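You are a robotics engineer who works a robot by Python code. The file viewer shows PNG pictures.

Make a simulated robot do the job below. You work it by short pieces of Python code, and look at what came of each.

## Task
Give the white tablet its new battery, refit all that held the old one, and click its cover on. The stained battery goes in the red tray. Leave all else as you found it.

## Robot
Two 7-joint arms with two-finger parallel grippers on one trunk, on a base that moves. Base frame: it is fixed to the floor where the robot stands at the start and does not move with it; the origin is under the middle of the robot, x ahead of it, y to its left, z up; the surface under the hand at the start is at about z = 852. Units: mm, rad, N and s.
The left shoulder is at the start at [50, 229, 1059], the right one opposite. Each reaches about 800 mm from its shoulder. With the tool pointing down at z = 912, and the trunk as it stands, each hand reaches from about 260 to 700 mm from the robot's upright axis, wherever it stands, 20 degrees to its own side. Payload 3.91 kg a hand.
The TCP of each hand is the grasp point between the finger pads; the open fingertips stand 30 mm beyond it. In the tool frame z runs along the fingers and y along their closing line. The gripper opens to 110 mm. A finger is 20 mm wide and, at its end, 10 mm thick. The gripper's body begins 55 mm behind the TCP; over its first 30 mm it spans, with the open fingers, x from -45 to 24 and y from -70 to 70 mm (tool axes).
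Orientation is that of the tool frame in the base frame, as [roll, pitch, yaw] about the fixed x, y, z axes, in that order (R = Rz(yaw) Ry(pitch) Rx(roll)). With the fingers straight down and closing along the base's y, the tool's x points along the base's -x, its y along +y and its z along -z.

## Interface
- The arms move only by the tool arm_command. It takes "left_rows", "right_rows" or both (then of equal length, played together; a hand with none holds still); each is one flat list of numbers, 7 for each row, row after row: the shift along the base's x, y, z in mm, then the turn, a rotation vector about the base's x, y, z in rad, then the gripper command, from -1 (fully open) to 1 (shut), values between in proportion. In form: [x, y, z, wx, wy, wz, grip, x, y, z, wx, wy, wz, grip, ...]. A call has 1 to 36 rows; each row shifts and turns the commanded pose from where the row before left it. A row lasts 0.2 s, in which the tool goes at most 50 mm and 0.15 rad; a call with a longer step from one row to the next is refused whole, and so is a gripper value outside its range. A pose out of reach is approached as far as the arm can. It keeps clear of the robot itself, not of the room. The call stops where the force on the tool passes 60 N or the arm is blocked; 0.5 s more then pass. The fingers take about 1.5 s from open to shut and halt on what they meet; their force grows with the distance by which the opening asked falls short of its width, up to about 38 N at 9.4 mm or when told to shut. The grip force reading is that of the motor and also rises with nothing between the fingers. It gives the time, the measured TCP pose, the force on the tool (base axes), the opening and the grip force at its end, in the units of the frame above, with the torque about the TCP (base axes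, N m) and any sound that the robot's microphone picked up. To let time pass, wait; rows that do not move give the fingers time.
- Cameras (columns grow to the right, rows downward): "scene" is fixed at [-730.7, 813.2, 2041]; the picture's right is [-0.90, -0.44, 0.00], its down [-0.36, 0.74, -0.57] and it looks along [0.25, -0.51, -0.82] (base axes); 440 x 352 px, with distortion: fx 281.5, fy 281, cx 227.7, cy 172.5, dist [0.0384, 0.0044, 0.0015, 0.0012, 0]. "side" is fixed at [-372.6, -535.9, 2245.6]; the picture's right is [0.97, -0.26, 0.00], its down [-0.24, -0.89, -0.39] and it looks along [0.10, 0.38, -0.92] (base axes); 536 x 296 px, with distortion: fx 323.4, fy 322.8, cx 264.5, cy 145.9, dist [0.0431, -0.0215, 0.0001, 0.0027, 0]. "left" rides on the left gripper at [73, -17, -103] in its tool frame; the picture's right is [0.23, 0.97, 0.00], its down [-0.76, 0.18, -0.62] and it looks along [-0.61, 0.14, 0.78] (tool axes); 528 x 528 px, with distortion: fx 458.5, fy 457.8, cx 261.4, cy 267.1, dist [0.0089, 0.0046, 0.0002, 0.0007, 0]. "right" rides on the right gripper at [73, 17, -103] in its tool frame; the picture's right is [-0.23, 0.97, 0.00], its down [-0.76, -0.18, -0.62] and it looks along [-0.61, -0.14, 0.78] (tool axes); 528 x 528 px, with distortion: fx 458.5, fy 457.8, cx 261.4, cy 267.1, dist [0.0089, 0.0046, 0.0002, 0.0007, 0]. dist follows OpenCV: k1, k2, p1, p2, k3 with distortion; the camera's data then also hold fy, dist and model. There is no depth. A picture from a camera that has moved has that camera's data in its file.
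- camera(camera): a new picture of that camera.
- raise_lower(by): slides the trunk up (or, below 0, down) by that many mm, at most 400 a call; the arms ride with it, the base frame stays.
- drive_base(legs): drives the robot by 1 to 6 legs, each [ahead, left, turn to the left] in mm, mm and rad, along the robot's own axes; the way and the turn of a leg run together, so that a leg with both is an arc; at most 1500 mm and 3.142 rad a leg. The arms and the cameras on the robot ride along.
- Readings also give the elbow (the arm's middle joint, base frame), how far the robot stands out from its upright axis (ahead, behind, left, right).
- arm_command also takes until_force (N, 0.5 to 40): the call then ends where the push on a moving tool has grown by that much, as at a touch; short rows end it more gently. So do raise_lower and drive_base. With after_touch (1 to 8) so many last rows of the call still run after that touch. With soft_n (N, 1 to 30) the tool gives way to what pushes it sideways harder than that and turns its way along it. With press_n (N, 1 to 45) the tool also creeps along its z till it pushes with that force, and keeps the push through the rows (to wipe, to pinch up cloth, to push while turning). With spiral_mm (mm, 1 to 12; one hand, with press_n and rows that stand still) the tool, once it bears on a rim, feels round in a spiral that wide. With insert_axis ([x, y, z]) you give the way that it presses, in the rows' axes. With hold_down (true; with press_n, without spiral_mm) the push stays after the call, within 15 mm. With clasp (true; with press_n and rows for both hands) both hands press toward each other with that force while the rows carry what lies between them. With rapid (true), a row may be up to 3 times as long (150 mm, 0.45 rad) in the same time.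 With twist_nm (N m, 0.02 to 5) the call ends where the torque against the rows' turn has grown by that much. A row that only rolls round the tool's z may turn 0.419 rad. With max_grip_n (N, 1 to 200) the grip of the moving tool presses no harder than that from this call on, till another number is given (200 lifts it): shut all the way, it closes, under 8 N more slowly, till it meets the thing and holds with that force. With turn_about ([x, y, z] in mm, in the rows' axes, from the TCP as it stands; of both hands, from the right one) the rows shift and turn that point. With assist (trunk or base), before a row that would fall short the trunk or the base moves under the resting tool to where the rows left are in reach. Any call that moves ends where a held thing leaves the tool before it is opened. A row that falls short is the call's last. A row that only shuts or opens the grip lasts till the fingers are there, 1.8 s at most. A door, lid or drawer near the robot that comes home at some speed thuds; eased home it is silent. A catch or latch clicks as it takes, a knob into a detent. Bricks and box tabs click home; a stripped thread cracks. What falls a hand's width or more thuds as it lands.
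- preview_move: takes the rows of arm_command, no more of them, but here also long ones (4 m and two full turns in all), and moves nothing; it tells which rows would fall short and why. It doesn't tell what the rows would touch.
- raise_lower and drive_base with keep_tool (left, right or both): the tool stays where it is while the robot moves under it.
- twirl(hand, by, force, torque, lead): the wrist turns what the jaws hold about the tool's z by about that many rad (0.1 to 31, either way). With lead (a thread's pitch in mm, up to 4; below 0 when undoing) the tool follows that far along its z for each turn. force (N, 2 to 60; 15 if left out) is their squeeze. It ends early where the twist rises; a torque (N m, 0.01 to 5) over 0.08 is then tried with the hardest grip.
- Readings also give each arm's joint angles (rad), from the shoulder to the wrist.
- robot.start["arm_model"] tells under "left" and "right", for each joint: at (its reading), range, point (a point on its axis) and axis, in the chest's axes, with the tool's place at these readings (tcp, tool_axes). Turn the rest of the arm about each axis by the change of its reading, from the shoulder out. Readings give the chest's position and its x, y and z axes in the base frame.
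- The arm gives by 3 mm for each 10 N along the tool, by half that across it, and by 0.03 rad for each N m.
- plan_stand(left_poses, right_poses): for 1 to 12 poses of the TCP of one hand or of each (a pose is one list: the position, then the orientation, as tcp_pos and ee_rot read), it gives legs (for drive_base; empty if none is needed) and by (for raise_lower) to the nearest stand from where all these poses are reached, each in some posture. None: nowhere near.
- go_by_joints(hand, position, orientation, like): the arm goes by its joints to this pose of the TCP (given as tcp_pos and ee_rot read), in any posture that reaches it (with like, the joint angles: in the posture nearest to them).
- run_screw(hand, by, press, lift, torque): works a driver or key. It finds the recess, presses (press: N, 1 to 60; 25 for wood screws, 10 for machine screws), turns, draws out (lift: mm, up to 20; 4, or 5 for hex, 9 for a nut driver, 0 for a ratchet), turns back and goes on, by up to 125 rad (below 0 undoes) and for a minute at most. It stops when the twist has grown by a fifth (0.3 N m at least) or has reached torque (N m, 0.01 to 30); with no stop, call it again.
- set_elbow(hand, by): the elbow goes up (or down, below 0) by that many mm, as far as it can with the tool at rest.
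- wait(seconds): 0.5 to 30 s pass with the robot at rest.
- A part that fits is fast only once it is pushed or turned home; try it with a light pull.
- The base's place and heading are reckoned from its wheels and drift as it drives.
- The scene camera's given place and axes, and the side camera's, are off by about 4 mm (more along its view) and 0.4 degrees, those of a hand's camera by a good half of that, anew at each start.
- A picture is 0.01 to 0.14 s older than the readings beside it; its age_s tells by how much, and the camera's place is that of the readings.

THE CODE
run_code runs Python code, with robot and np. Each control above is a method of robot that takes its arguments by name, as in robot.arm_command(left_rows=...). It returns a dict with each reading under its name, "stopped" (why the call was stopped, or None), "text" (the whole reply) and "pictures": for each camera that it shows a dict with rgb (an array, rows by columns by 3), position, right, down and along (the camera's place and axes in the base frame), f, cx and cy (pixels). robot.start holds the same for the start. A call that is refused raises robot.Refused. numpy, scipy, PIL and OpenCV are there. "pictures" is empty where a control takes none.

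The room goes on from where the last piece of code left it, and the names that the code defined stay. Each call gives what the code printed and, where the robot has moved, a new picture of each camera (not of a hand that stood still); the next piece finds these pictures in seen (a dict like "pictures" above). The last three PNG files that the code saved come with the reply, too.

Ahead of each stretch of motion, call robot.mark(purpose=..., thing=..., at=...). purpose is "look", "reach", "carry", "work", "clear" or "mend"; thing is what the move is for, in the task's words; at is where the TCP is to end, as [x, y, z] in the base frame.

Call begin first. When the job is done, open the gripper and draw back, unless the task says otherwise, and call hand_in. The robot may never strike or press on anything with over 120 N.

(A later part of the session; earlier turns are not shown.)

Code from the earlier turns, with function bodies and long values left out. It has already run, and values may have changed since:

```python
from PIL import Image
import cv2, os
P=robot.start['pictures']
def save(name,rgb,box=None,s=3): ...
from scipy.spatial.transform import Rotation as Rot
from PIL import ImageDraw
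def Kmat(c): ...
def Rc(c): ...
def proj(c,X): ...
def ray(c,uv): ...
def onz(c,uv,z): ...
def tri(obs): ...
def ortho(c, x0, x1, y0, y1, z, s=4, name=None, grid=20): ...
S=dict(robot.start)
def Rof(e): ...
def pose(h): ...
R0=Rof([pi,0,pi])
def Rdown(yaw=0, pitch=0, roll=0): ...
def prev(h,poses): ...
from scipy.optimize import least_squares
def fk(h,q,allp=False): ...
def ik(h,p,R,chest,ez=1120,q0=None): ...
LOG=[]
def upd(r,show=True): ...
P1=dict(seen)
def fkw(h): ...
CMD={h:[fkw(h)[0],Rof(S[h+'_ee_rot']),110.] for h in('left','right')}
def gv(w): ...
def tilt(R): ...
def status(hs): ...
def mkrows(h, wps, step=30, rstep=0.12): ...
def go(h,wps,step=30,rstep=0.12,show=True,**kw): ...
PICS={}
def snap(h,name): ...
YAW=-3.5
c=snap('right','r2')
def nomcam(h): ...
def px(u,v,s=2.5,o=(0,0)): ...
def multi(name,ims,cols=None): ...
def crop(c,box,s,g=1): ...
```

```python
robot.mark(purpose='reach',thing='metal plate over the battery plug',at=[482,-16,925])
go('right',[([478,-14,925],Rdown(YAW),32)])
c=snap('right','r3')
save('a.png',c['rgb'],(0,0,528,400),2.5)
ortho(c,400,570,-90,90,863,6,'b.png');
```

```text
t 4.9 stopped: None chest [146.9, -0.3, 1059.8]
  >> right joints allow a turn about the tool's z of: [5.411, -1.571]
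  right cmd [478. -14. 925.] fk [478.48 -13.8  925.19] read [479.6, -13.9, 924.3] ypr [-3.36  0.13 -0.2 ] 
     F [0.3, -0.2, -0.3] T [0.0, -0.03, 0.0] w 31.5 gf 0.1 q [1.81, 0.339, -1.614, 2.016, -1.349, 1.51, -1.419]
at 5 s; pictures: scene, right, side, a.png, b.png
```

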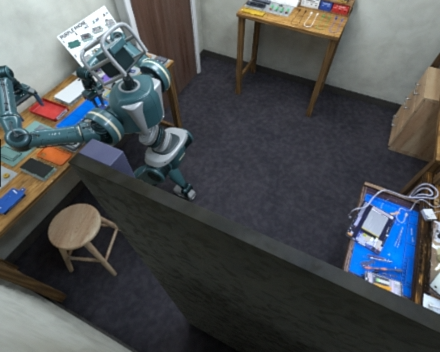

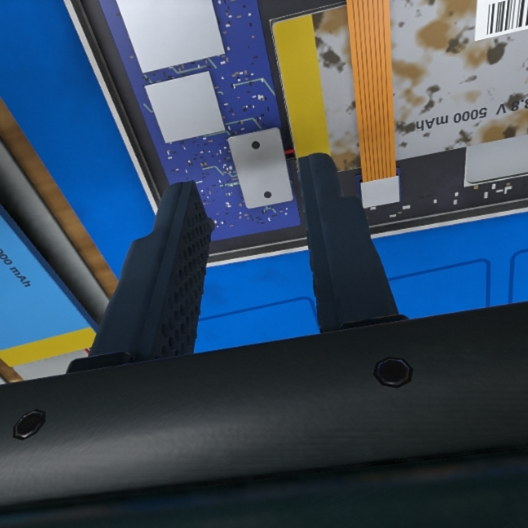

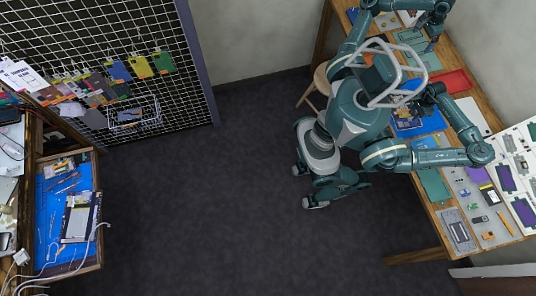

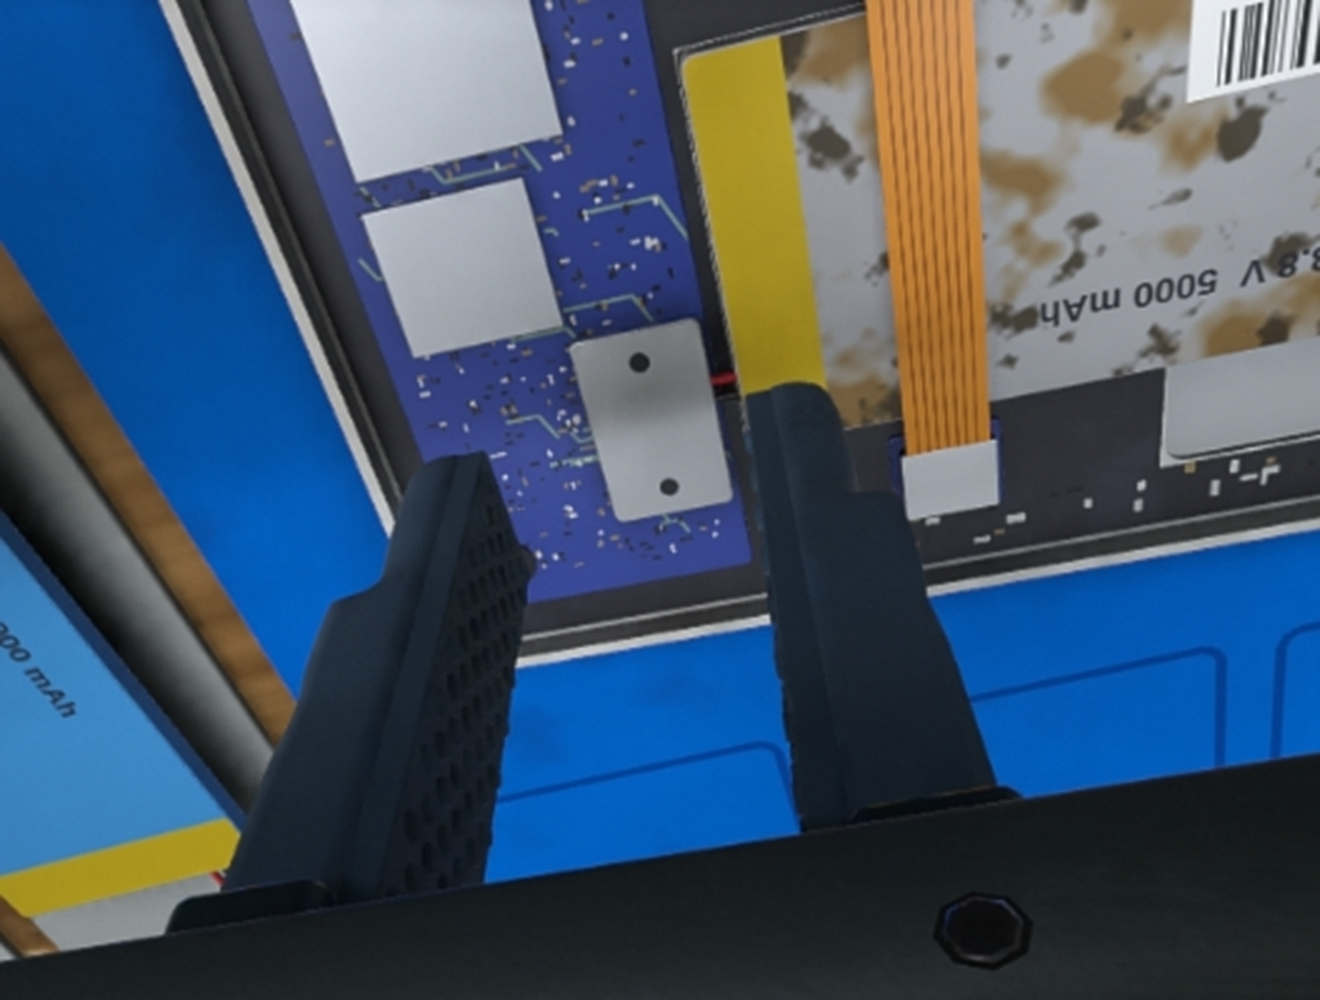

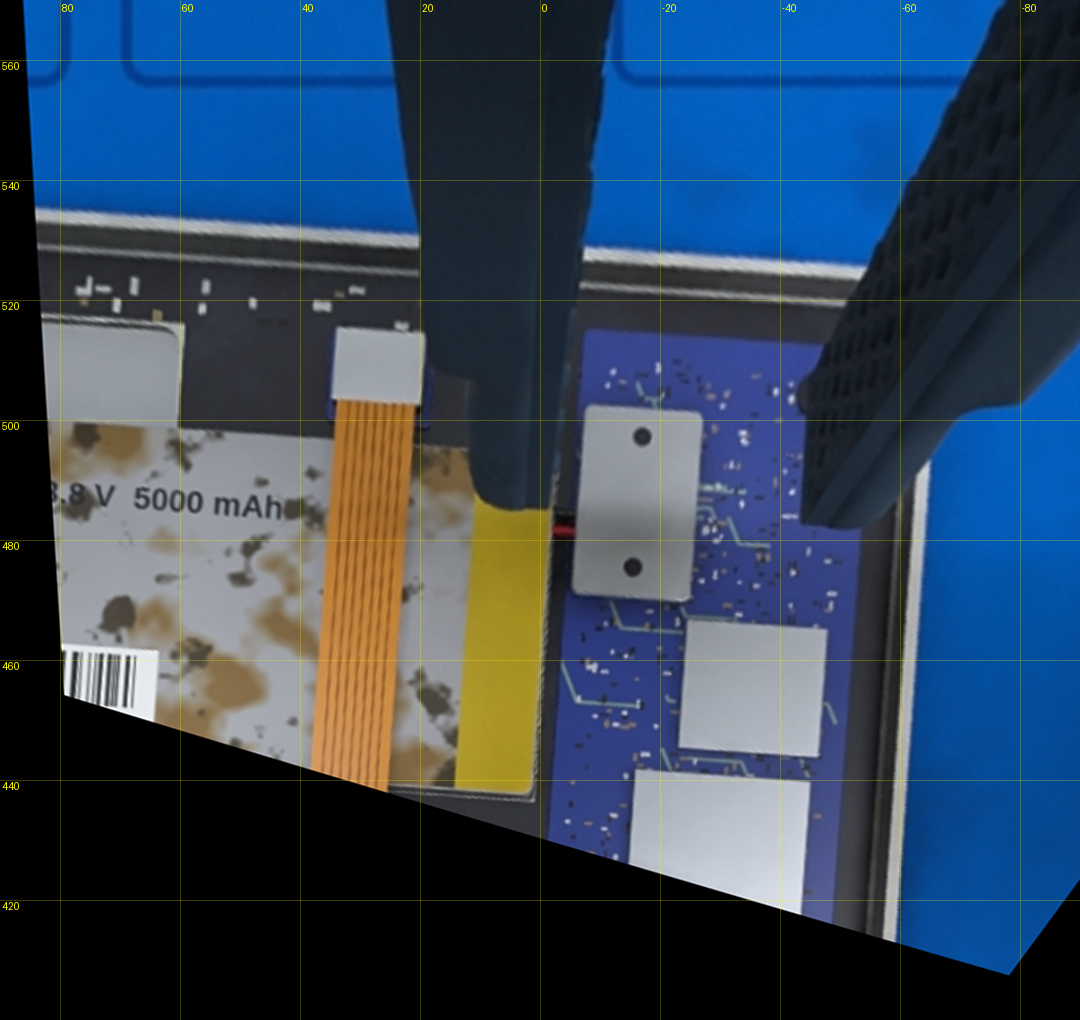

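```python
from scipy.sparse import lil_matrix
for n,c,h in (('r0',P['right'],'right'),('l0',P['left'],'left'),('r1',P1['right'],'right'),('l1',P1['left'],'left')):
    c=dict(c);c['h']=h;c['w']=110.;PICS[n]=c
PICS['r0']['read']=(np.array([405.0,-94.8,1044.6]),Rof([3.141,0.001,3.14]));PICS['l0']['read']=(np.array([434.6,275.0,1074.5]),Rof([-3.14,0,-3.141]))
PICS['r1']['read']=(np.array([553.5,-94.1,1045.2]),Rof([3.141,0.001,3.14]));PICS['l1']['read']=(np.array([581.1,275.6,1072.3]),Rof([-3.14,0,-3.141]))
HE={'left':np.zeros(7),'right':np.zeros(7)}
NC={h:nomcam(h) for h in HE}
def toolcam(h,he=None):
    he=HE[h] if he is None else he;c=dict(NC[h]);c['position']=c['position']+he[:3]
    c['right'],c['down'],c['along']=Rot.from_rotvec(he[3:6]).apply(Rc(NC[h]));c['f']=NC[h]['f']*(1+he[6]);c['fy']=NC[h]['fy']*(1+he[6]);return c
def prior(n):
    c=PICS[n]
    if 'prior' not in c:
        R=Rot.from_matrix(Rc(c).T@Rc(NC[c['h']]));p=c['position']-R.apply(NC[c['h']]['position'])
        c['prior']=((p+c['read'][0])/2,Rot.concatenate([R,c['read'][1]]).mean());c['d']=np.zeros(6)
    return c['prior']
def tp(n,d=None):
    p,R=prior(n);d=PICS[n]['d'] if d is None else d
    return p+d[:3],Rot.from_rotvec(d[3:])*R
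def cam(n,d=None,he=None):
    p,R=tp(n,d);c=toolcam(PICS[n]['h'],he);c['position']=p+R.apply(c['position']);c['right'],c['down'],c['along']=R.apply(Rc(c));c['rgb']=PICS[n]['rgb'];return c
def fmask(n):
    c=PICS[n]
    t=toolcam(c['h']);m=np.zeros((528,528),np.uint8);w=c['w']/2
    for s in(1,-1):
        for (z0,z1,th) in((8,31,11),(-55,12,20)):
            pts=[[x,s*y,z] for x in(-12,12) for y in(w-1.5,w+th) for z in(z0,z1)]
            cv2.fillConvexPoly(m,cv2.convexHull(proj(t,pts).astype(np.int32)),1)
    a,b=(380,298) if c['h']=='right' else (288,372)
    cv2.fillConvexPoly(m,np.array([[0,a],[528,b],[528,528],[0,528]],np.int32),1)
    m[:2]=1;m[:,:2]=1;m[:,-2:]=1
    return m
def patch(c,X,r,s=5):
    o=ortho(c,X[0]-r,X[0]+r+1e-6,X[1]-r,X[1]+r+1e-6,X[2],s).astype(np.float32)
    return cv2.GaussianBlur(o,(0,0),1.3)
LM={}
def addlm(name,n,X,r=3.5,grp=None,c=None,z=None):
    uv=proj(c or cam(n),np.array(X,float))
    LM[name]=dict(ref=n,obs={n:uv},X=onz(cam(n),uv,z or X[2]),r=r,grp=grp,only=None)
def vis(n,c,X,r,m):
    uv=proj(c,np.array([[X[0]+a,X[1]+b,X[2]] for a in(-r,0,r) for b in(-r,0,r)]))
    if (uv<0).any() or (uv>527).any(): return False
    return not m[uv[:,1].astype(int),uv[:,0].astype(int)].any()
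def match(n,sr=4,th=0.8,names=None):
    c=cam(n);m=fmask(n);k=0;cc={}
    for name,L in LM.items():
        if names is not None and name not in names: continue
        if L['ref']==n or (L['only'] is not None and n not in L['only']): continue
        L['obs'].pop(n,None)
        cr=cc.setdefault(L['ref'],cam(L['ref']));X=onz(cr,L['obs'][L['ref']],L['X'][2])
        if not vis(n,c,X,L['r'],m): continue
        A=patch(cr,X,L['r']);B=patch(c,X,L['r']+sr)
        R=cv2.matchTemplate(B,A,cv2.TM_CCOEFF_NORMED);_,mx,_,(j,i)=cv2.minMaxLoc(R)
        if mx<th or i in(0,R.shape[0]-1) or j in(0,R.shape[1]-1): continue
        di=.5*(R[i-1,j]-R[i+1,j])/(R[i-1,j]-2*R[i,j]+R[i+1,j]);dj=.5*(R[i,j-1]-R[i,j+1])/(R[i,j-1]-2*R[i,j]+R[i,j+1])
        L['obs'][n]=proj(c,X-np.array([(i+di-(R.shape[0]-1)/2)/5,(j+dj-(R.shape[1]-1)/2)/5,0]));k+=1
    return k
FING={'right':[([10,55.05,30],px(66,103,7,(420,115))),([-10,55.05,30],px(66,505,7,(420,115))),([10,-55.05,30],px(318,98,7,(35,190))),([-10,-55.05,30],px(494,425,7,(35,190)))],
      'left':[([10,-55,30],px(478,101,7,(25,115))),([-10,-55,30],px(477,494,7,(25,115))),([10,55,30],px(244,78,7,(400,190))),([-10,55,30],px(69,399,7,(400,190)))]}
GZ={}
def BA(pics,verbose=True):
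    names=[k for k,L in LM.items() if sum(n in pics for n in L['obs'])>=2]
    grps=sorted({LM[k]['grp'] for k in names if LM[k]['grp']})
    for n in pics: prior(n)
    x0=np.r_[HE['left'],HE['right'],np.concatenate([PICS[n]['d'] for n in pics]),np.concatenate([LM[k]['X'] for k in names]),[np.median([LM[k]['X'][2] for k in names if LM[k]['grp']==g]) for g in grps]]
    o1=14;o2=o1+6*len(pics);o3=o2+3*len(names)
    ob={n:([i for i,k in enumerate(names) if n in LM[k]['obs']],np.array([LM[k]['obs'][n] for k in names if n in LM[k]['obs']])) for n in pics}
    gi=[(i,grps.index(LM[k]['grp'])) for i,k in enumerate(names) if LM[k]['grp']]
    def f(x):
        he={'left':x[:7],'right':x[7:14]};X=x[o2:o3].reshape(-1,3);r=[]
        for j,n in enumerate(pics):
            d=x[o1+6*j:o1+6*j+6]
            if ob[n][0]:
                e=(proj(cam(n,d,he[PICS[n]['h']]),X[ob[n][0]])-ob[n][1]).ravel()/0.25
                r.append(np.sign(e)*np.sqrt(4*np.log1p(e*e/4)))
            r.append(d/np.array([1.2 if n[1:]=='0' else .7]*2+[.7]+[0.002]*3))
        for h in he:
            r.append(he[h]/np.array([2.5]*3+[0.004]*3+[0.003]))
            t=toolcam(h,he[h]);r.append((proj(t,[a for a,b in FING[h]])-np.array([b for a,b in FING[h]])).ravel()/0.8)
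        r.append(np.array([X[i,2]-x[o3+g] for i,g in gi])/0.08)
        return np.concatenate(r)
    x=x0.copy();hs=np.full(len(x),1e-3);hs[[3,4,5,6,10,11,12,13]]=1e-6
    for j in range(len(pics)): hs[o1+6*j+3:o1+6*j+6]=1e-6
    r=least_squares(f,x0,x_scale=hs*1e3,max_nfev=15,method='trf');x=r.x
    HE['left'],HE['right']=x[:7].copy(),x[7:14].copy()
    for j,n in enumerate(pics): PICS[n]['d']=x[o1+6*j:o1+6*j+6].copy()
    for i,k in enumerate(names): LM[k]['X']=x[o2+3*i:o2+3*i+3].copy()
    GZ.update(dict(zip(grps,x[o3:])))
    for k,L in LM.items():
        if k not in names: L['X']=onz(cam(L['ref']),L['obs'][L['ref']],GZ.get(L['grp'],L['X'][2]))
    if verbose:
        print('cost',round(r.cost,1),'nres',len(r.fun),{g:round(float(z),2) for g,z in GZ.items()})
        for h in HE: print(h,HE[h][:3],np.degrees(HE[h][3:6]),round(HE[h][6],4),'fing',(proj(toolcam(h),[a for a,b in FING[h]])-np.array([b for a,b in FING[h]])).ravel())
        for n in pics:
            e=(proj(cam(n),x[o2:o3].reshape(-1,3)[ob[n][0]])-ob[n][1]) if ob[n][0] else np.zeros((1,2))
            print(n,len(ob[n][0]),'med',round(np.median(np.linalg.norm(e,axis=1)),2),'d',PICS[n]['d'][:3],np.degrees(PICS[n]['d'][3:]),'tcp',tp(n)[0],tilt(tp(n)[1]))
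c2=PICS['r2']
def o2(u,v): return [570-v/5,170-u/5,863]
for i,(u,v) in enumerate([(412,235),(470,246),(514,242),(574,250),(615,256),(674,258),(702,245),(768,250),(820,267),(850,275),(277,738),(345,758),(248,752),(407,766),(508,768),(585,752),(630,790),(681,797),(730,773),(768,803),(794,802),(224,735),(203,745)]): addlm(f'deck{i}','r2',o2(u,v),3,'deck',c2,862)
for i,(u,v) in enumerate([(1094,333),(1008,415),(1040,458),(888,590),(935,593),(914,560),(915,750),(1105,372),(1078,470),(1005,318),(945,683),(1055,400)]): addlm(f'pcb{i}','r2',o2(u,v),5 if i==0 else 3,'pcb',c2,862)
for i,(u,v) in enumerate([(984,522),(1102,531),(1094,638),(977,630),(941,649),(1087,658),(1079,776),(932,765)]): addlm(f'chip{i}','r2',o2(u,v),2,'chip',c2)
for i,(u,v) in enumerate([(947,367),(939,477)]): addlm(f'sh{i}','r2',o2(u,v),3,'shield',c2,866)
for i,(u,v) in enumerate([(506,516),(608,486),(770,588),(640,522),(345,535),(538,548),(535,610),(520,422),(600,425),(565,550),(610,575),(342,597),(285,527)]): addlm(f'old{i}','r2',o2(u,v),4,'old',c2)
for i,(u,v) in enumerate([(690,276),(765,281),(686,334),(762,339),(660,684),(736,690),(656,745),(732,750)]): addlm(f'rib{i}','r2',o2(u,v),1.6,'rib',c2,866)
addlm('spk0','r2',o2(190,500),5,'spk',c2,867)
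for i,(u,v) in enumerate([(505,62),(868,62),(925,62),(1285,62),(448,62)]): addlm(f'mat{i}','r2',o2(u,v),5,'mat',c2,854)
c1=PICS['r1']
def o1_(u,v): return [800-v/3.5,80-u/3.5,860]
for i,(u,v) in enumerate([(298,618),(341,618),(596,618)]): addlm(f'matb{i}','r1',o1_(u,v),5,'mat',c1,854)
for i,(u,v) in enumerate([(679,686),(952,686),(995,1010)]): addlm(f'sheet{i}','r1',o1_(u,v),4,'sheet',c1,853)
for i,(u,v) in enumerate([(746,806),(712,902),(918,893),(711,857),(916,849)]): addlm(f'new{i}','r1',o1_(u,v),7 if i==0 else 2.5,'new' if i else None,c1,867)
for i,(u,v) in enumerate([(978,765),(973,840),(966,882)]): addlm(f'wood{i}','r1',o1_(u,v),4,'wood',c1,852)
c0=PICS['r0']
def o0(u,v): return [680-v/3.5,140-u/3.5,860]
for i,(u,v) in enumerate([(853,1032),(977,1037),(1057,1032)]): addlm(f'woodb{i}','r0',o0(u,v),4,'wood',c0,852)
for i,(u,v) in enumerate([(1028,775),(1028,715),(975,760),(1090,660),(1090,780)]): addlm(f'newb{i}','r0',o0(u,v),6,'new',c0,867)
addlm('sheet3','r0',o0(887,964),4,'sheet',c0,853)
cl=PICS['l0']
def ol(u,v): return [560-v/3.5,300-u/3.5,860]
for i,(u,v) in enumerate([(592,112),(637,118)]): addlm(f'deckl{i}','l0',ol(u,v),4,'deck',cl,862)
cl=PICS['l1']
def ol(u,v): return [880-v/3.5,340-u/3.5,860]
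addlm('matl0','l1',ol(610,896),5,'mat',cl,854);addlm('matl1','l1',ol(495,872),7,'mat',cl,854);addlm('sheetl','l1',ol(431,945),4,'sheet',cl,853)
HE['right'][:3]=[0,2.4,4];HE['left'][:3]=[0,-1.2,0.5]
AL=['r0','r1','r2','r3','l0','l1']
for sr in (5,2):
    print([match(n,sr) for n in AL]);BA(AL)
```

```text
[52, 3, 5, 34, 3, 0]
cost 60.1 nres 472 {'chip': 859.49, 'deck': 857.27, 'mat': 853.49, 'new': 867.6, 'old': 860.43, 'pcb': 858.44, 'rib': 861.52, 'sheet': 853.61, 'shield': 861.9, 'wood': 851.31}
left [-0.24 -1.22  0.59] [-0.05 -0.09  0.15] 0.0003 fing [ 0.15 -1.26  0.29  1.03 -0.01 -0.64 -0.55  1.04]
right [-1.5   2.22  3.42] [-0.09 -0.05 -0.16] 0.0018 fing [-0.51 -0.95 -0.39  1.23 -0.04 -0.94  1.39  0.6 ]
r0 54 med 0.08 d [2.   0.04 0.04] [ 0.03 -0.01  0.03] tcp [ 406.8   -94.87 1045.1 ] [-0.01 -0.04  0.03]
r1 17 med 0.05 d [-1.21  0.29 -0.13] [0.   0.09 0.01] tcp [ 551.49  -94.66 1045.29] [-0.02  0.12  0.04]
r2 57 med 0.06 d [ 0.88  0.12 -0.33] [-0.02 -0.05 -0.  ] tcp [424.68  18.93 999.94] [-3.32 -0.27 -0.18]
r3 34 med 0.05 d [-0.91 -0.81  1.46] [-0.04 -0.01 -0.01] tcp [478.54 -14.72 925.74] [-3.38  0.13 -0.24]
l0 3 med 0.06 d [0.54 0.55 0.06] [ 0.03 -0.02  0.02] tcp [ 436.03  275.76 1073.01] [ 0.03 -0.02 -0.01]
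l1 3 med 0.04 d [-0.2  -0.18  0.01] [-0.02  0.02 -0.  ] tcp [ 580.84  275.28 1071.63] [ 0.06  0.04 -0.07]
[52, 3, 5, 33, 3, 0]
cost 36.5 nres 470 {'chip': 855.76, 'deck': 853.47, 'mat': 849.65, 'new': 863.98, 'old': 856.72, 'pcb': 854.68, 'rib': 857.78, 'sheet': 849.79, 'shield': 858.23, 'wood': 847.5}
left [-0.31 -1.25  0.56] [-0.06 -0.06  0.14] 0.0005 fing [ 0.13 -1.27  0.26  1.05  0.02 -0.64 -0.51  1.06]
right [-1.43  2.2   3.7 ] [-0.1  -0.12 -0.16] 0.0021 fing [-0.27 -1.02 -0.19  1.24 -0.42 -0.85  1.09  0.72]
r0 54 med 0.07 d [ 1.26 -0.67  0.21] [ 0.04 -0.01  0.03] tcp [ 406.06  -95.59 1045.27] [-0.   -0.03  0.03]
r1 17 med 0.05 d [-0.31 -0.26  0.15] [-0.03  0.01 -0.  ] tcp [ 552.4   -95.21 1045.58] [-0.03  0.04  0.  ]
r2 57 med 0.06 d [ 0.46  0.85 -0.57] [ 0.04 -0.01  0.01] tcp [424.25  19.66 999.7 ] [-3.3  -0.24 -0.12]
r3 33 med 0.04 d [-0.58 -0.36  0.24] [-0.04 -0.01 -0.02] tcp [478.86 -14.28 924.53] [-3.39  0.14 -0.23]
l0 3 med 0.05 d [-0.25  0.51 -0.05] [0.03 0.01 0.  ] tcp [ 435.24  275.72 1072.89] [ 0.02  0.02 -0.01]
l1 3 med 0.03 d [ 0.09 -0.17  0.02] [-0.02 -0.01  0.01] tcp [ 581.13  275.28 1071.64] [ 0.07  0.01 -0.06]
at 5 s; pictures: none, as the robot has not moved
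```

```python
import inspect
TOUCH=[]   # (picture, group, offset): fingertip plane lies offset above that group's plane
def BA(pics,verbose=True,show=None):
    names=[k for k,L in LM.items() if sum(n in pics for n in L['obs'])>=2]
    grps=sorted({LM[k]['grp'] for k in names if LM[k]['grp']})
    for n in pics: prior(n)
    x=np.r_[HE['left'],HE['right'],np.concatenate([PICS[n]['d'] for n in pics]),np.concatenate([LM[k]['X'] for k in names]),[np.median([LM[k]['X'][2] for k in names if LM[k]['grp']==g]) for g in grps]]
    o1=14;o2=o1+6*len(pics);o3=o2+3*len(names)
    ob={n:([i for i,k in enumerate(names) if n in LM[k]['obs']],np.array([LM[k]['obs'][n] for k in names if n in LM[k]['obs']])) for n in pics}
    gi=[(i,grps.index(LM[k]['grp'])) for i,k in enumerate(names) if LM[k]['grp']]
    blocks=[]
    def hi(h): return list(range(0,7)) if h=='left' else list(range(7,14))
    for j,n in enumerate(pics):
        di=list(range(o1+6*j,o1+6*j+6))
        blocks.append((di,lambda v,n=n:v/np.array([1.2 if n[1:]=='0' else .7]*2+[.7]+[0.002]*3)))
        for m,g,off in TOUCH:
            if m==n and g in grps: blocks.append((di+[o3+grps.index(g)],lambda v,n=n,off=off:np.array([(tp(n,v[:6])[0][2]-30-off-v[6])/0.2])))
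    for h in HE:
        blocks.append((hi(h),lambda v,h=h:np.r_[v/np.array([2.5]*3+[0.004]*3+[0.004]),(proj(toolcam(h,v),[a for a,b in FING[h]])-np.array([b for a,b in FING[h]])).ravel()/0.8]))
    if 'wood' in grps: blocks.append(([o3+grps.index('wood')],lambda v:(v-852)/2.))
    for it in range(12):
        H=np.zeros((len(x),len(x)));b=np.zeros(len(x));cost=0
        for idx,f in blocks:
            v=x[idx];r=f(v);J=np.array([(f(v+1e-5*e)-r)/1e-5 for e in np.eye(len(v))]).T
            H[np.ix_(idx,idx)]+=J.T@J;b[idx]+=J.T@r;cost+=r@r
        for i,g in gi:
            idx=[o2+3*i+2,o3+g];J=np.array([[1,-1]])/.08;r=J@x[idx];H[np.ix_(idx,idx)]+=J.T@J;b[idx]+=J.T@r;cost+=r@r
        X=x[o2:o3].reshape(-1,3)
        for j,n in enumerate(pics):
            I,U=ob[n]
            if not I: continue
            idx=list(range(o1+6*j,o1+6*j+6))+hi(PICS[n]['h']);v=x[idx];c=cam(n,v[:6],v[6:]);u=proj(c,X[I])
            Jc=np.stack([(proj(cam(n,(v+1e-5*e)[:6],(v+1e-5*e)[6:]),X[I])-u)/1e-5 for e in np.eye(13)]+[(proj(c,X[I]+1e-5*e)-u)/1e-5 for e in np.eye(3)],-1)/.25
            E=(u-U)/.25
            for k,i in enumerate(I):
                w=1/(1+E[k]@E[k]/4);ii=idx+[o2+3*i+a for a in range(3)]
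                H[np.ix_(ii,ii)]+=w*Jc[k].T@Jc[k];b[ii]+=w*Jc[k].T@E[k];cost+=w*E[k]@E[k]
        dx=-np.linalg.solve(H+1e-2*np.eye(len(x)),b);x=x+dx
        if abs(dx).max()<0.01: break
    HE['left'],HE['right']=x[:7].copy(),x[7:14].copy()
    for j,n in enumerate(pics): PICS[n]['d']=x[o1+6*j:o1+6*j+6].copy()
    for i,k in enumerate(names): LM[k]['X']=x[o2+3*i:o2+3*i+3].copy()
    GZ.update(dict(zip(grps,x[o3:])))
    for k,L in LM.items():
        if k not in names: L['X']=onz(cam(L['ref']),L['obs'][L['ref']],GZ.get(L['grp'],L['X'][2]))
    if verbose:
        print('cost',round(cost,1),'it',it,{g:round(float(z),2) for g,z in GZ.items()})
        for h in HE: print(h,HE[h][:3],np.degrees(HE[h][3:6]),round(HE[h][6],4))
        for n in (show or pics):
            e=(proj(cam(n),x[o2:o3].reshape(-1,3)[ob[n][0]])-ob[n][1]) if ob[n][0] else np.zeros((1,2))
            print(n,len(ob[n][0]),'med',round(np.median(np.linalg.norm(e,axis=1)),2),'d',PICS[n]['d'][:3],np.degrees(PICS[n]['d'][3:]),'tcp',tp(n)[0],tilt(tp(n)[1]),*(['cmd',PICS[n]['cmd'][0]] if 'cmd' in PICS[n] else []))
BA(AL)
def look(h,n,sr=3):
    snap(h,n);AL.append(n);match(n,sr);BA(AL,False);match(n,1.2);BA(AL,show=[n]);return tp(n)
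def cen(*k): return np.mean([LM[a]['X'] for a in k],0)
def ang(a,b): d=b-a;return np.degrees(np.arctan2(d[1],d[0]))
print(cen('sh0','sh1'),ang(cen('sh1'),cen('sh0')),ang(cen('rib4','rib5','rib6','rib7'),cen('rib0','rib1','rib2','rib3')),ang(cen('chip3'),cen('chip0')))
SH=cen('sh0','sh1')
robot.mark(purpose='reach',thing='metal plate over the battery plug',at=[SH[0],SH[1]+2.3,888])
go('right',[([SH[0]+.1,SH[1]+2.3,901],Rdown(YAW-90),43)],rstep=.14)
look('right','r4')
save('a.png',PICS['r4']['rgb'],(0,0,528,400),2.5)
```

```text
cost 59.4 it 6 {'chip': 856.84, 'deck': 854.54, 'mat': 850.71, 'new': 865.03, 'old': 857.77, 'pcb': 855.71, 'rib': 858.83, 'sheet': 850.91, 'shield': 859.28, 'wood': 848.72}
left [-0.25 -1.25  0.53] [-0.06 -0.07  0.14] 0.0008
right [-1.31  2.26  3.49] [-0.09 -0.11 -0.16] 0.0033
r0 54 med 0.07 d [ 1.45 -0.38  0.2 ] [ 0.03 -0.02  0.03] tcp [ 406.25  -95.3  1045.26] [-0.   -0.05  0.03]
r1 17 med 0.05 d [-0.55 -0.05  0.09] [-0.02  0.04 -0.  ] tcp [ 552.16  -95.   1045.51] [-0.04  0.06  0.01]
r2 57 med 0.06 d [ 0.61  0.67 -0.46] [ 0.02 -0.02  0.01] tcp [424.41  19.48 999.81] [-3.31 -0.25 -0.14] cmd [ 425.   20. 1000.]
r3 33 med 0.04 d [-0.56 -0.49  0.57] [-0.04 -0.01 -0.01] tcp [478.88 -14.41 924.86] [-3.38  0.13 -0.23] cmd [478. -14. 925.]
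l0 3 med 0.04 d [-0.03  0.52 -0.01] [0.03 0.   0.01] tcp [ 435.46  275.73 1072.94] [ 0.02  0.01 -0.01]
l1 3 med 0.03 d [ 0.01 -0.18  0.  ] [-0.02 -0.    0.01] tcp [ 581.05  275.28 1071.63] [ 0.07  0.02 -0.07]
[488.35 -14.34 859.28] -3.987256413834524 -3.9891954377310617 -3.626772526298036
t 7.7 stopped: None chest [146.9, -0.3, 1060.0]
  >> right joints allow a turn about the tool's z of: [3.84, -3.142]
  right cmd [488.45 -12.04 901.  ] fk [488.2  -11.67 901.48] read [488.6, -11.5, 901.0] ypr [-93.6    0.22  -0.16] 
     F [0.1, 0.0, 0.5] T [-0.01, -0.03, 0.01] w 42.3 gf 0.2 q [1.874, 0.316, -1.761, 1.99, -1.337, 1.374, 0.115]
cost 76.8 it 3 {'chip': 857.15, 'deck': 854.52, 'mat': 850.72, 'new': 865.17, 'old': 857.57, 'pcb': 855.78, 'rib': 858.7, 'sheet': 851.16, 'shield': 859.27, 'wood': 849.01}
left [-0.26 -1.27  0.53] [-0.07 -0.07  0.14] 0.0008
right [-1.62  2.42  3.64] [-0.04 -0.04 -0.15] 0.0011
r4 23 med 0.08 d [ 0.92 -0.38  0.42] [-0.    0.02  0.07] tcp [489.24 -11.65 901.35] [-93.52   0.16  -0.09] cmd [488.45 -12.04 901.  ]
at 8 s; pictures: scene, right, side, a.png
```

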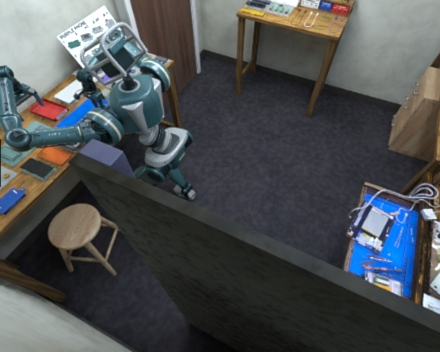

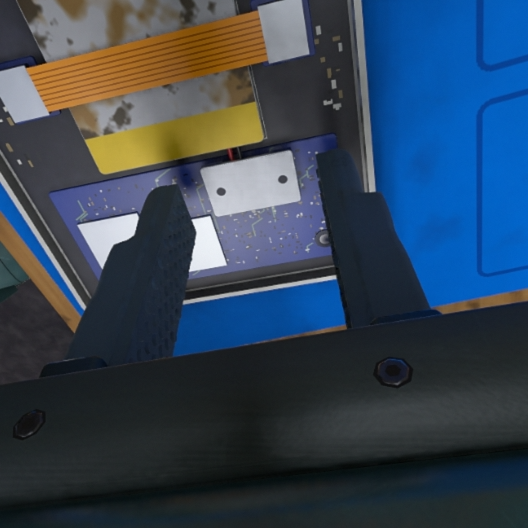

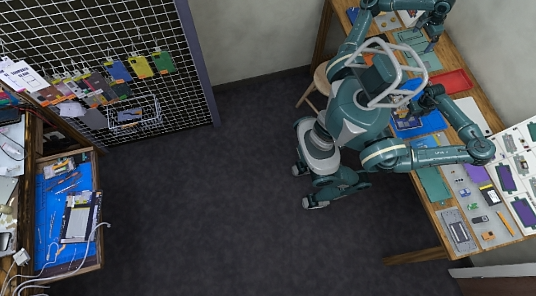

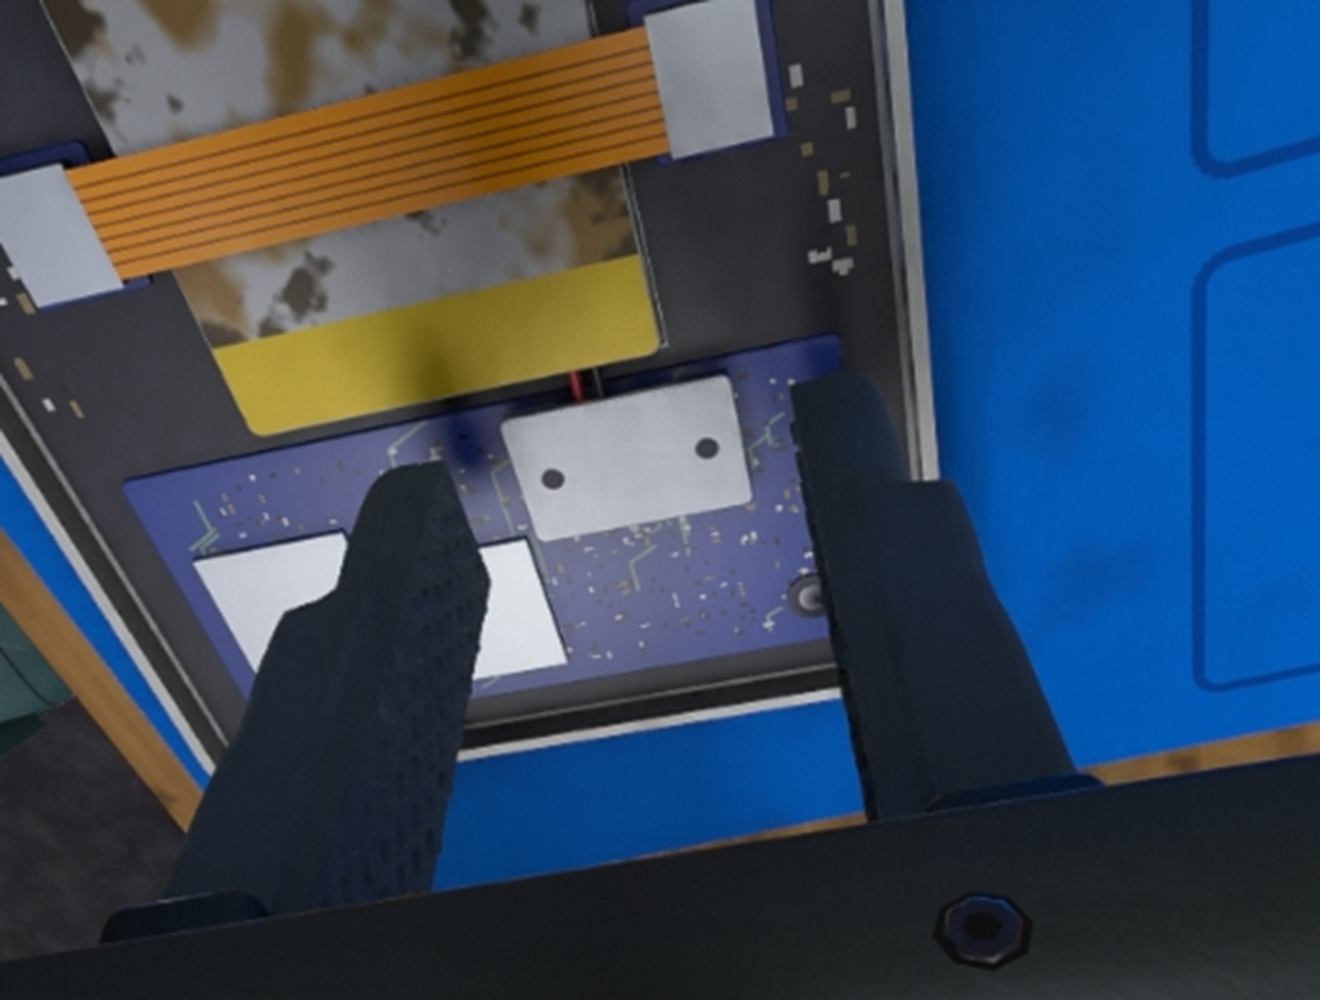

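```python
def overlay(n,x0,x1,y0,y1,z,s,name,polys,grid=10):
    ortho(cam(n),x0,x1,y0,y1,z,s,name,grid);im=Image.open(name);d=ImageDraw.Draw(im)
    for pl in polys:
        q=[((y1-p[1])*s,(x1-p[0])*s) for p in pl];d.line(q+[q[0]],fill=(255,0,0))
    im.save(name)
def foot(p,R,w): return [[p+R.apply([x,s*y,30]) for x,y in((-10,w/2),(10,w/2),(10,w/2+10),(-10,w/2+10))] for s in(1,-1)]
overlay('r4',400,540,-70,60,857.2,8,'a.png',foot(*tp('r4'),42.3))
SH=cen('sh0','sh1');print(SH,ang(cen('sh1'),cen('sh0')),ang(cen('rib4','rib5','rib6','rib7'),cen('rib0','rib1','rib2','rib3')))
```

```text
[487.81 -14.24 859.27] -3.9738013967156838 -3.9655068681650327
at 8 s; pictures: a.png
```

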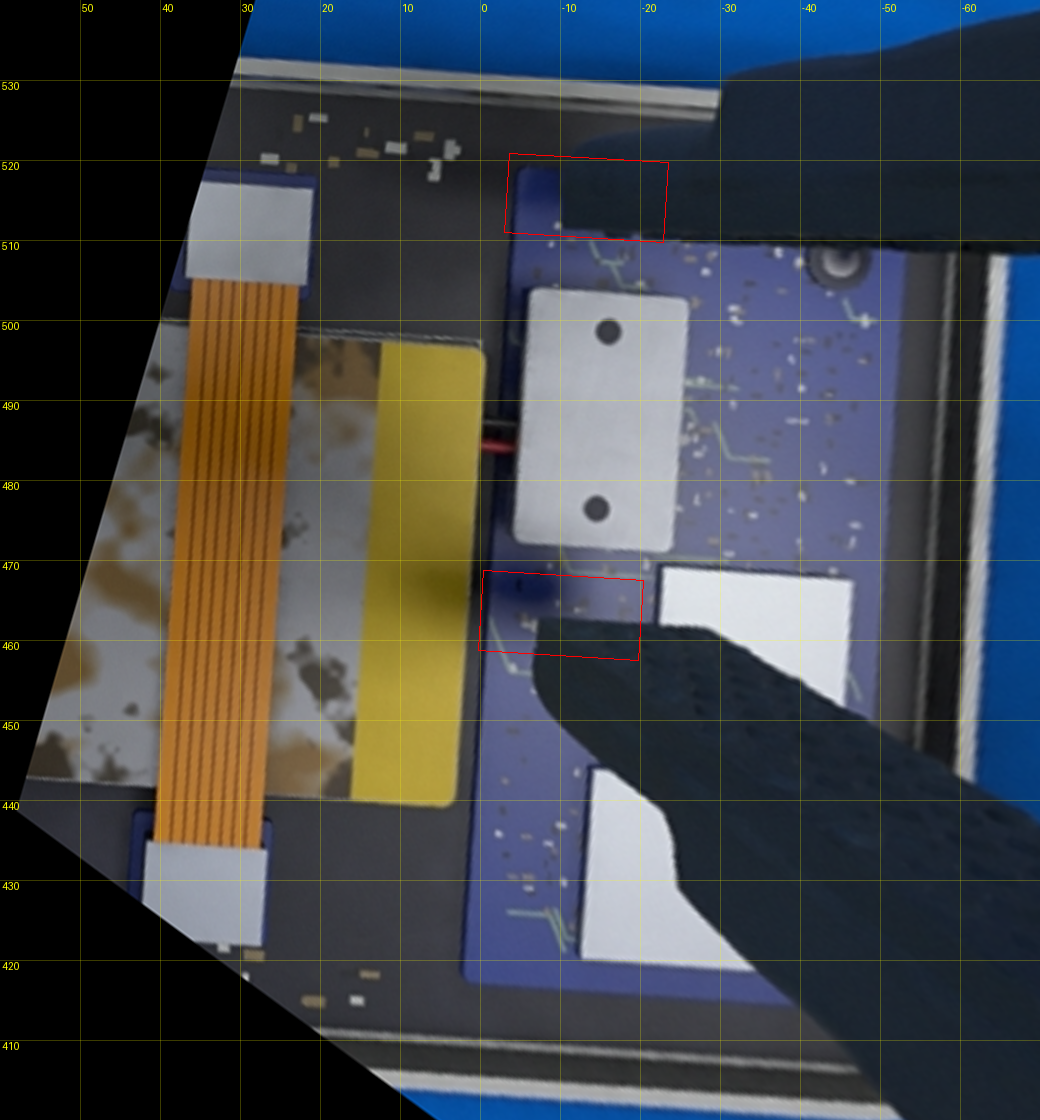

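```python
YAW=-3.97
def aim(h,n,p,R=None):
    # command that brings the true pose (seen in picture n) to p,R
    q,Q=tp(n);cp,cR=PICS[n]['cmd']
    return cp+np.array(p)-q,(cR if R is None else R*Q.inv()*cR)
Z=np.array([0,0,1.])
p,R=aim('right','r4',[487.95,-11.8,890],Rdown(YAW-90))
go('right',[(p,R,None,2),(p-8*Z,R,None,10)],until_force=2.5)
look('right','r5')
save('a.png',PICS['r5']['rgb'],(130,80,400,280),4.5)
```

```text
t 9.2 stopped: stopped in row 5 (right hand): the force on the tool changed by as much as was asked; the commanded pose now lies on the row's line, as far along as the tool got chest [146.9, -0.3, 1060.0]
  >> right joints allow a turn about the tool's z of: [3.84, -3.142]
  >> stopped in row 5 (right hand): the force on the tool changed by as much as was asked; the commanded pose now lies on the row's line, as far along as the tool got
  right cmd [486.59 -12.16 888.76] fk [486.34 -11.79 889.23] read [487.2, -11.9, 889.1] ypr [-94.11  -0.32   0.03] 
     F [-0.2, -0.6, 0.5] T [0.04, 0.02, -0.01] w 42.3 gf 0.1 q [1.857, 0.314, -1.782, 2.007, -1.375, 1.349, 0.143]
cost 83.6 it 3 {'chip': 857.31, 'deck': 854.68, 'mat': 850.83, 'new': 865.24, 'old': 857.7, 'pcb': 855.93, 'rib': 858.88, 'sheet': 851.28, 'shield': 859.44, 'wood': 849.12}
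left [-0.25 -1.26  0.53] [-0.07 -0.07  0.14] 0.0008
right [-1.5   2.37  3.45] [-0.06 -0.04 -0.16] 0.0022
r5 19 med 0.06 d [0.44 0.43 0.25] [ 0.02 -0.02  0.03] tcp [487.27 -12.04 888.96] [-94.07  -0.32   0.1 ] cmd [486.59 -12.16 888.76]
at 9 s; pictures: scene, right, side, a.png
```

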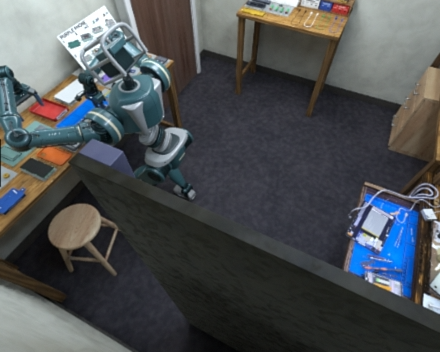

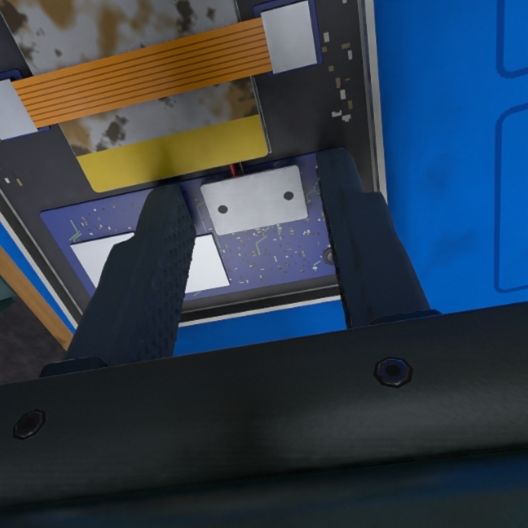

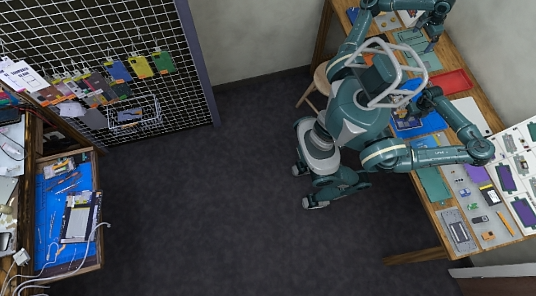

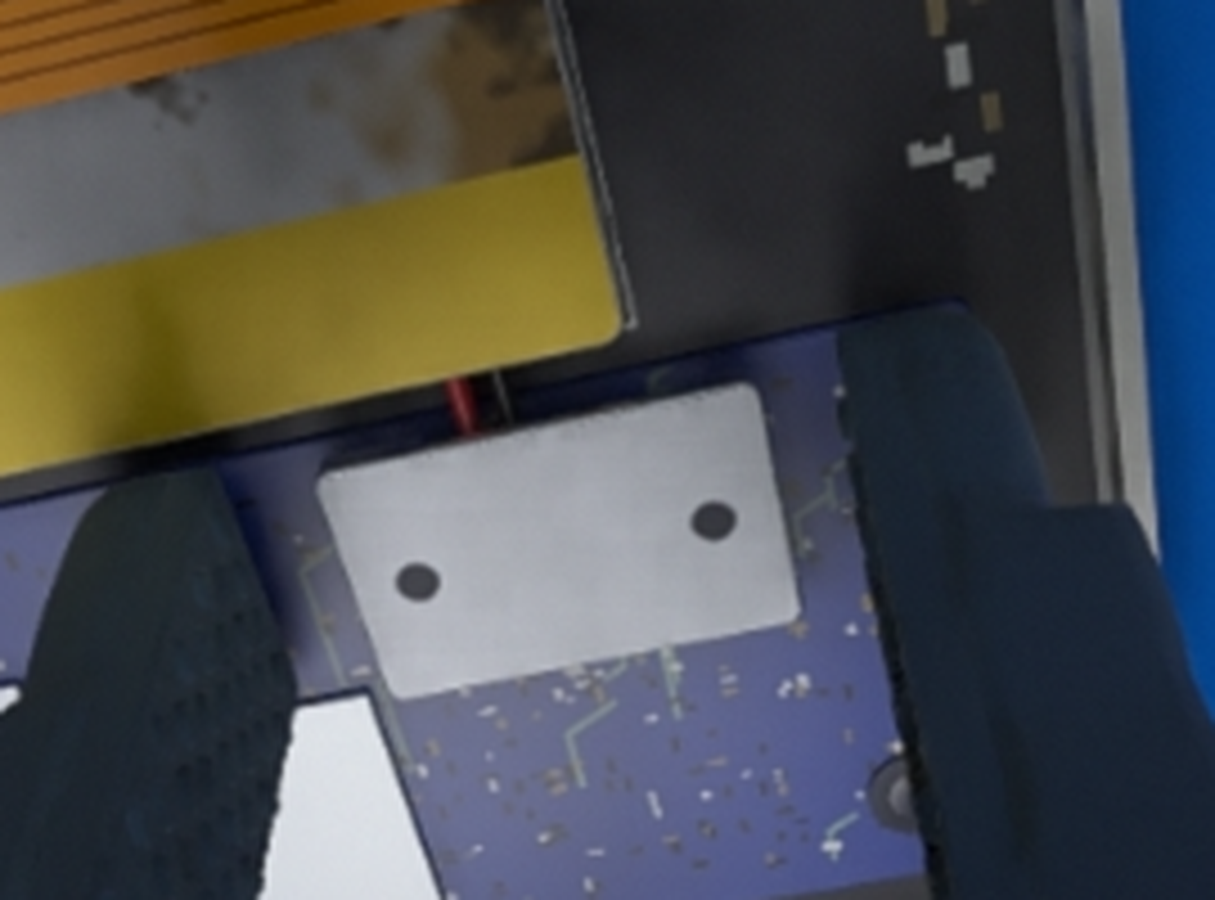

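```python
for t in (NC['right'],toolcam('right')):
    print([onz(t,px(u,v,4.5,(130,80)),30) for u,v in((836,322),(213,468),(298,690))])
    print([onz(t,b,30) for a,b in FING['right']])
    print([onz(t,px(u,v),30) for u,v in((745,393),(486,451))])
multi('a.png',[crop(PICS['r5'],(140,170,220,250),8,.55),crop(PICS['r5'],(295,135,375,215),8,.55),crop(PICS['r3'],(155,170,235,250),8,.55),crop(PICS['r3'],(275,135,355,215),8,.55)],2)
```

```text
[array([10.52, 19.52, 30.  ]), array([  9.63, -25.88,  30.  ]), array([-10.18, -25.99,  30.  ])]
[array([ 9.66, 53.58, 30.  ]), array([-10.1 ,  53.51,  30.  ]), array([  9.9 , -59.91,  30.  ]), array([ -9.97, -60.18,  30.  ])]
[array([ 9.89, 13.87, 30.  ]), array([  9.57, -20.07,  30.  ])]
[array([10.47, 22.08, 30.  ]), array([  9.51, -22.06,  30.  ]), array([ -9.76, -22.12,  30.  ])]
[array([ 9.71, 55.22, 30.  ]), array([-9.52, 55.2 , 30.  ]), array([  9.69, -55.12,  30.  ]), array([ -9.63, -55.33,  30.  ])]
[array([ 9.85, 16.58, 30.  ]), array([  9.47, -16.41,  30.  ])]
at 9 s; pictures: a.png
```

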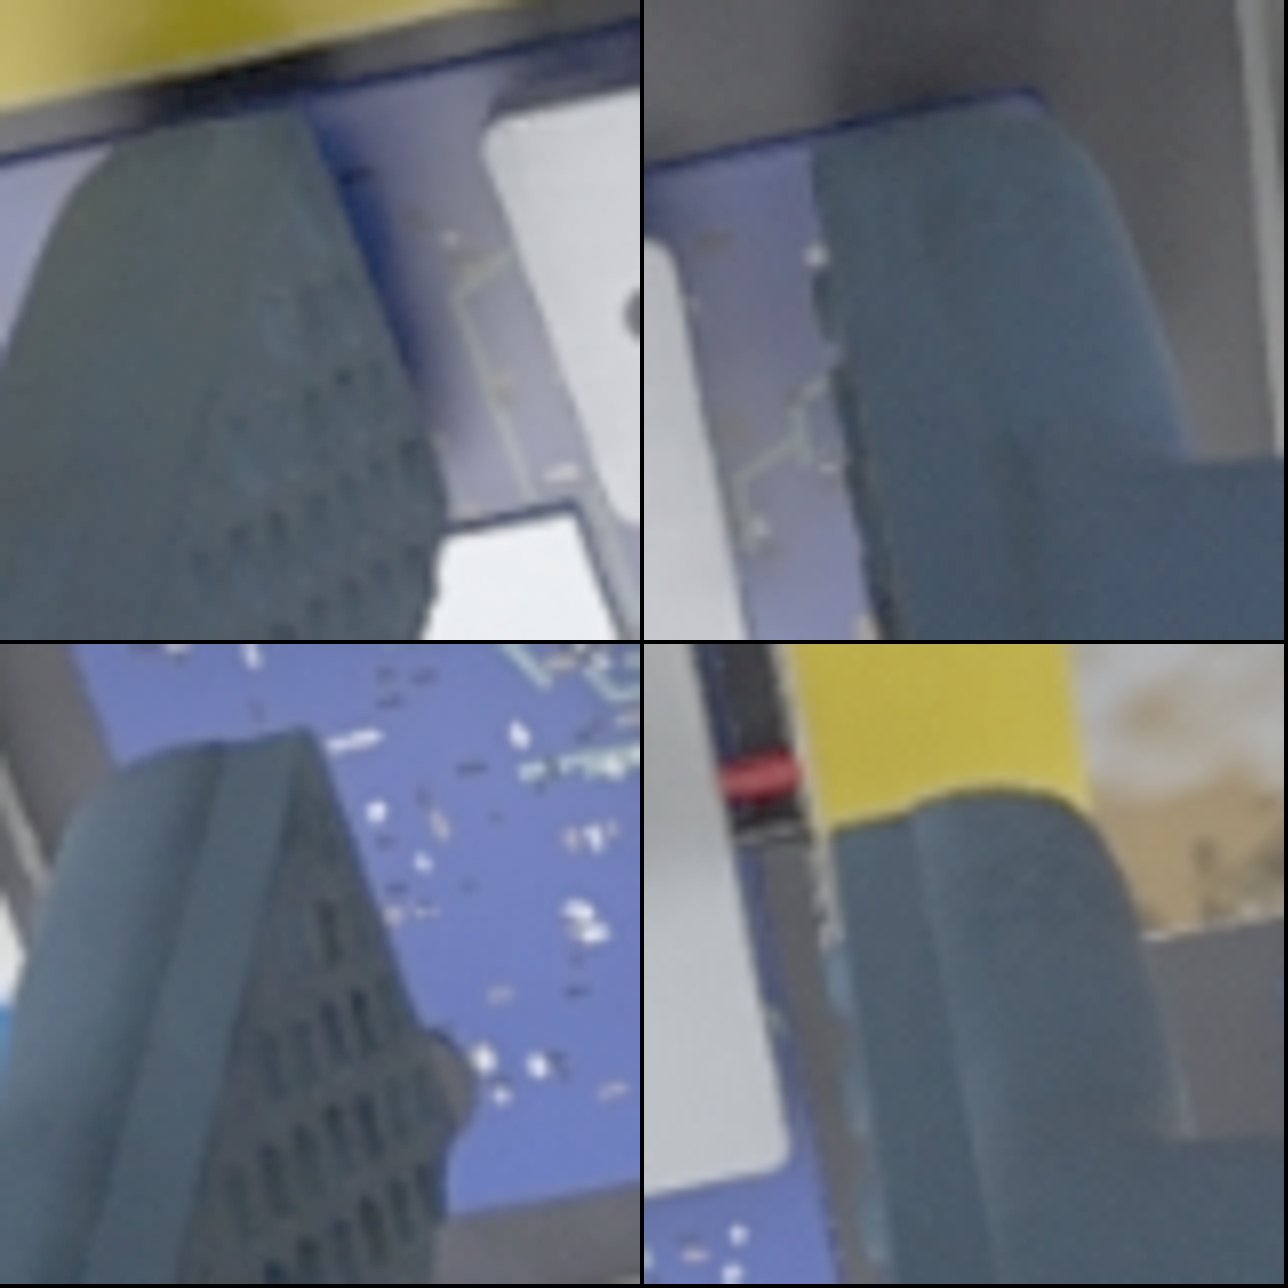

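```python
FING['right']=[([a[0]*.98,np.sign(a[1])*(110.1+2.3)/2,30],b) for a,b in FING['right']]
FING['left']=[([a[0]*.98,np.sign(a[1])*(110+2.3)/2,30],b) for a,b in FING['left']]
TOUCH.append(('r5','pcb',0.15));BA(AL)
SH=cen('sh0','sh1');q,Q=tp('r5');print(SH,Q.inv().apply(SH-q))
e=Q.inv().apply(SH-q)[1]
go('right',[(CMD['right'][0]+Q.apply([0,e,0])+0.2*Z,None,None,1),(None,None,0,1)],max_grip_n=20)
snap('right','r6');save('a.png',PICS['r6']['rgb'],(130,80,400,280),4.5)
```

```text
cost 67.8 it 3 {'chip': 859.83, 'deck': 857.21, 'mat': 853.39, 'new': 867.8, 'old': 860.22, 'pcb': 858.49, 'rib': 861.4, 'sheet': 853.78, 'shield': 861.96, 'wood': 851.56}
left [ 0.81 -1.68 -1.93] [-0.09 -0.01  0.13] -0.0007
right [-0.1   2.72  0.72] [-0.07 -0.06 -0.15] 0.0027
r0 54 med 0.09 d [ 1.75  0.26 -0.09] [ 0.   -0.04 -0.  ] tcp [ 406.55  -94.66 1044.96] [-0.04 -0.07 -0.  ]
r1 17 med 0.05 d [-0.36  0.31 -0.16] [-0.    0.02 -0.02] tcp [ 552.34  -94.64 1045.26] [-0.05  0.05  0.03]
r2 62 med 0.07 d [ 0.93  0.95 -0.57] [ 0.04 -0.02 -0.01] tcp [424.72  19.76 999.7 ] [-3.32 -0.24 -0.12] cmd [ 425.   20. 1000.]
r3 33 med 0.06 d [-0.41 -0.29  0.39] [ 0.01 -0.02 -0.04] tcp [479.03 -14.2  924.68] [-3.42  0.12 -0.18] cmd [478. -14. 925.]
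l0 3 med 0.07 d [0.07 0.51 0.01] [ 0.03 -0.    0.  ] tcp [ 435.56  275.72 1072.96] [ 0.01  0.01 -0.01]
l1 3 med 0.04 d [-0.02 -0.17 -0.  ] [-0.02  0.    0.01] tcp [ 581.02  275.28 1071.62] [ 0.07  0.02 -0.07]
r4 23 med 0.07 d [-0.23 -1.02  0.34] [-0.    0.05  0.07] tcp [488.09 -12.29 901.27] [-93.52   0.19  -0.09] cmd [488.45 -12.04 901.  ]
r5 19 med 0.07 d [-0.51 -0.05  0.13] [0.01 0.01 0.03] tcp [486.31 -12.53 888.84] [-94.08  -0.3    0.1 ] cmd [486.59 -12.16 888.76]
[487.1  -13.56 861.96] [-1.03  0.73 26.88]
t 10.9 stopped: None chest [146.8, -0.2, 1060.0]
  >> right joints allow a turn about the tool's z of: [3.665, -3.142]
  right cmd [487.32 -12.21 888.96] fk [487.33 -12.01 889.  ] read [487.1, -11.7, 888.0] ypr [-94.    -0.21   0.04] 
     F [-1.0, -0.6, -0.3] T [0.03, 0.03, 0.02] w 31.2 gf 17.2 q [1.855, 0.316, -1.782, 2.004, -1.375, 1.349, 0.138]
at 11 s; pictures: scene, right, side, a.png
```

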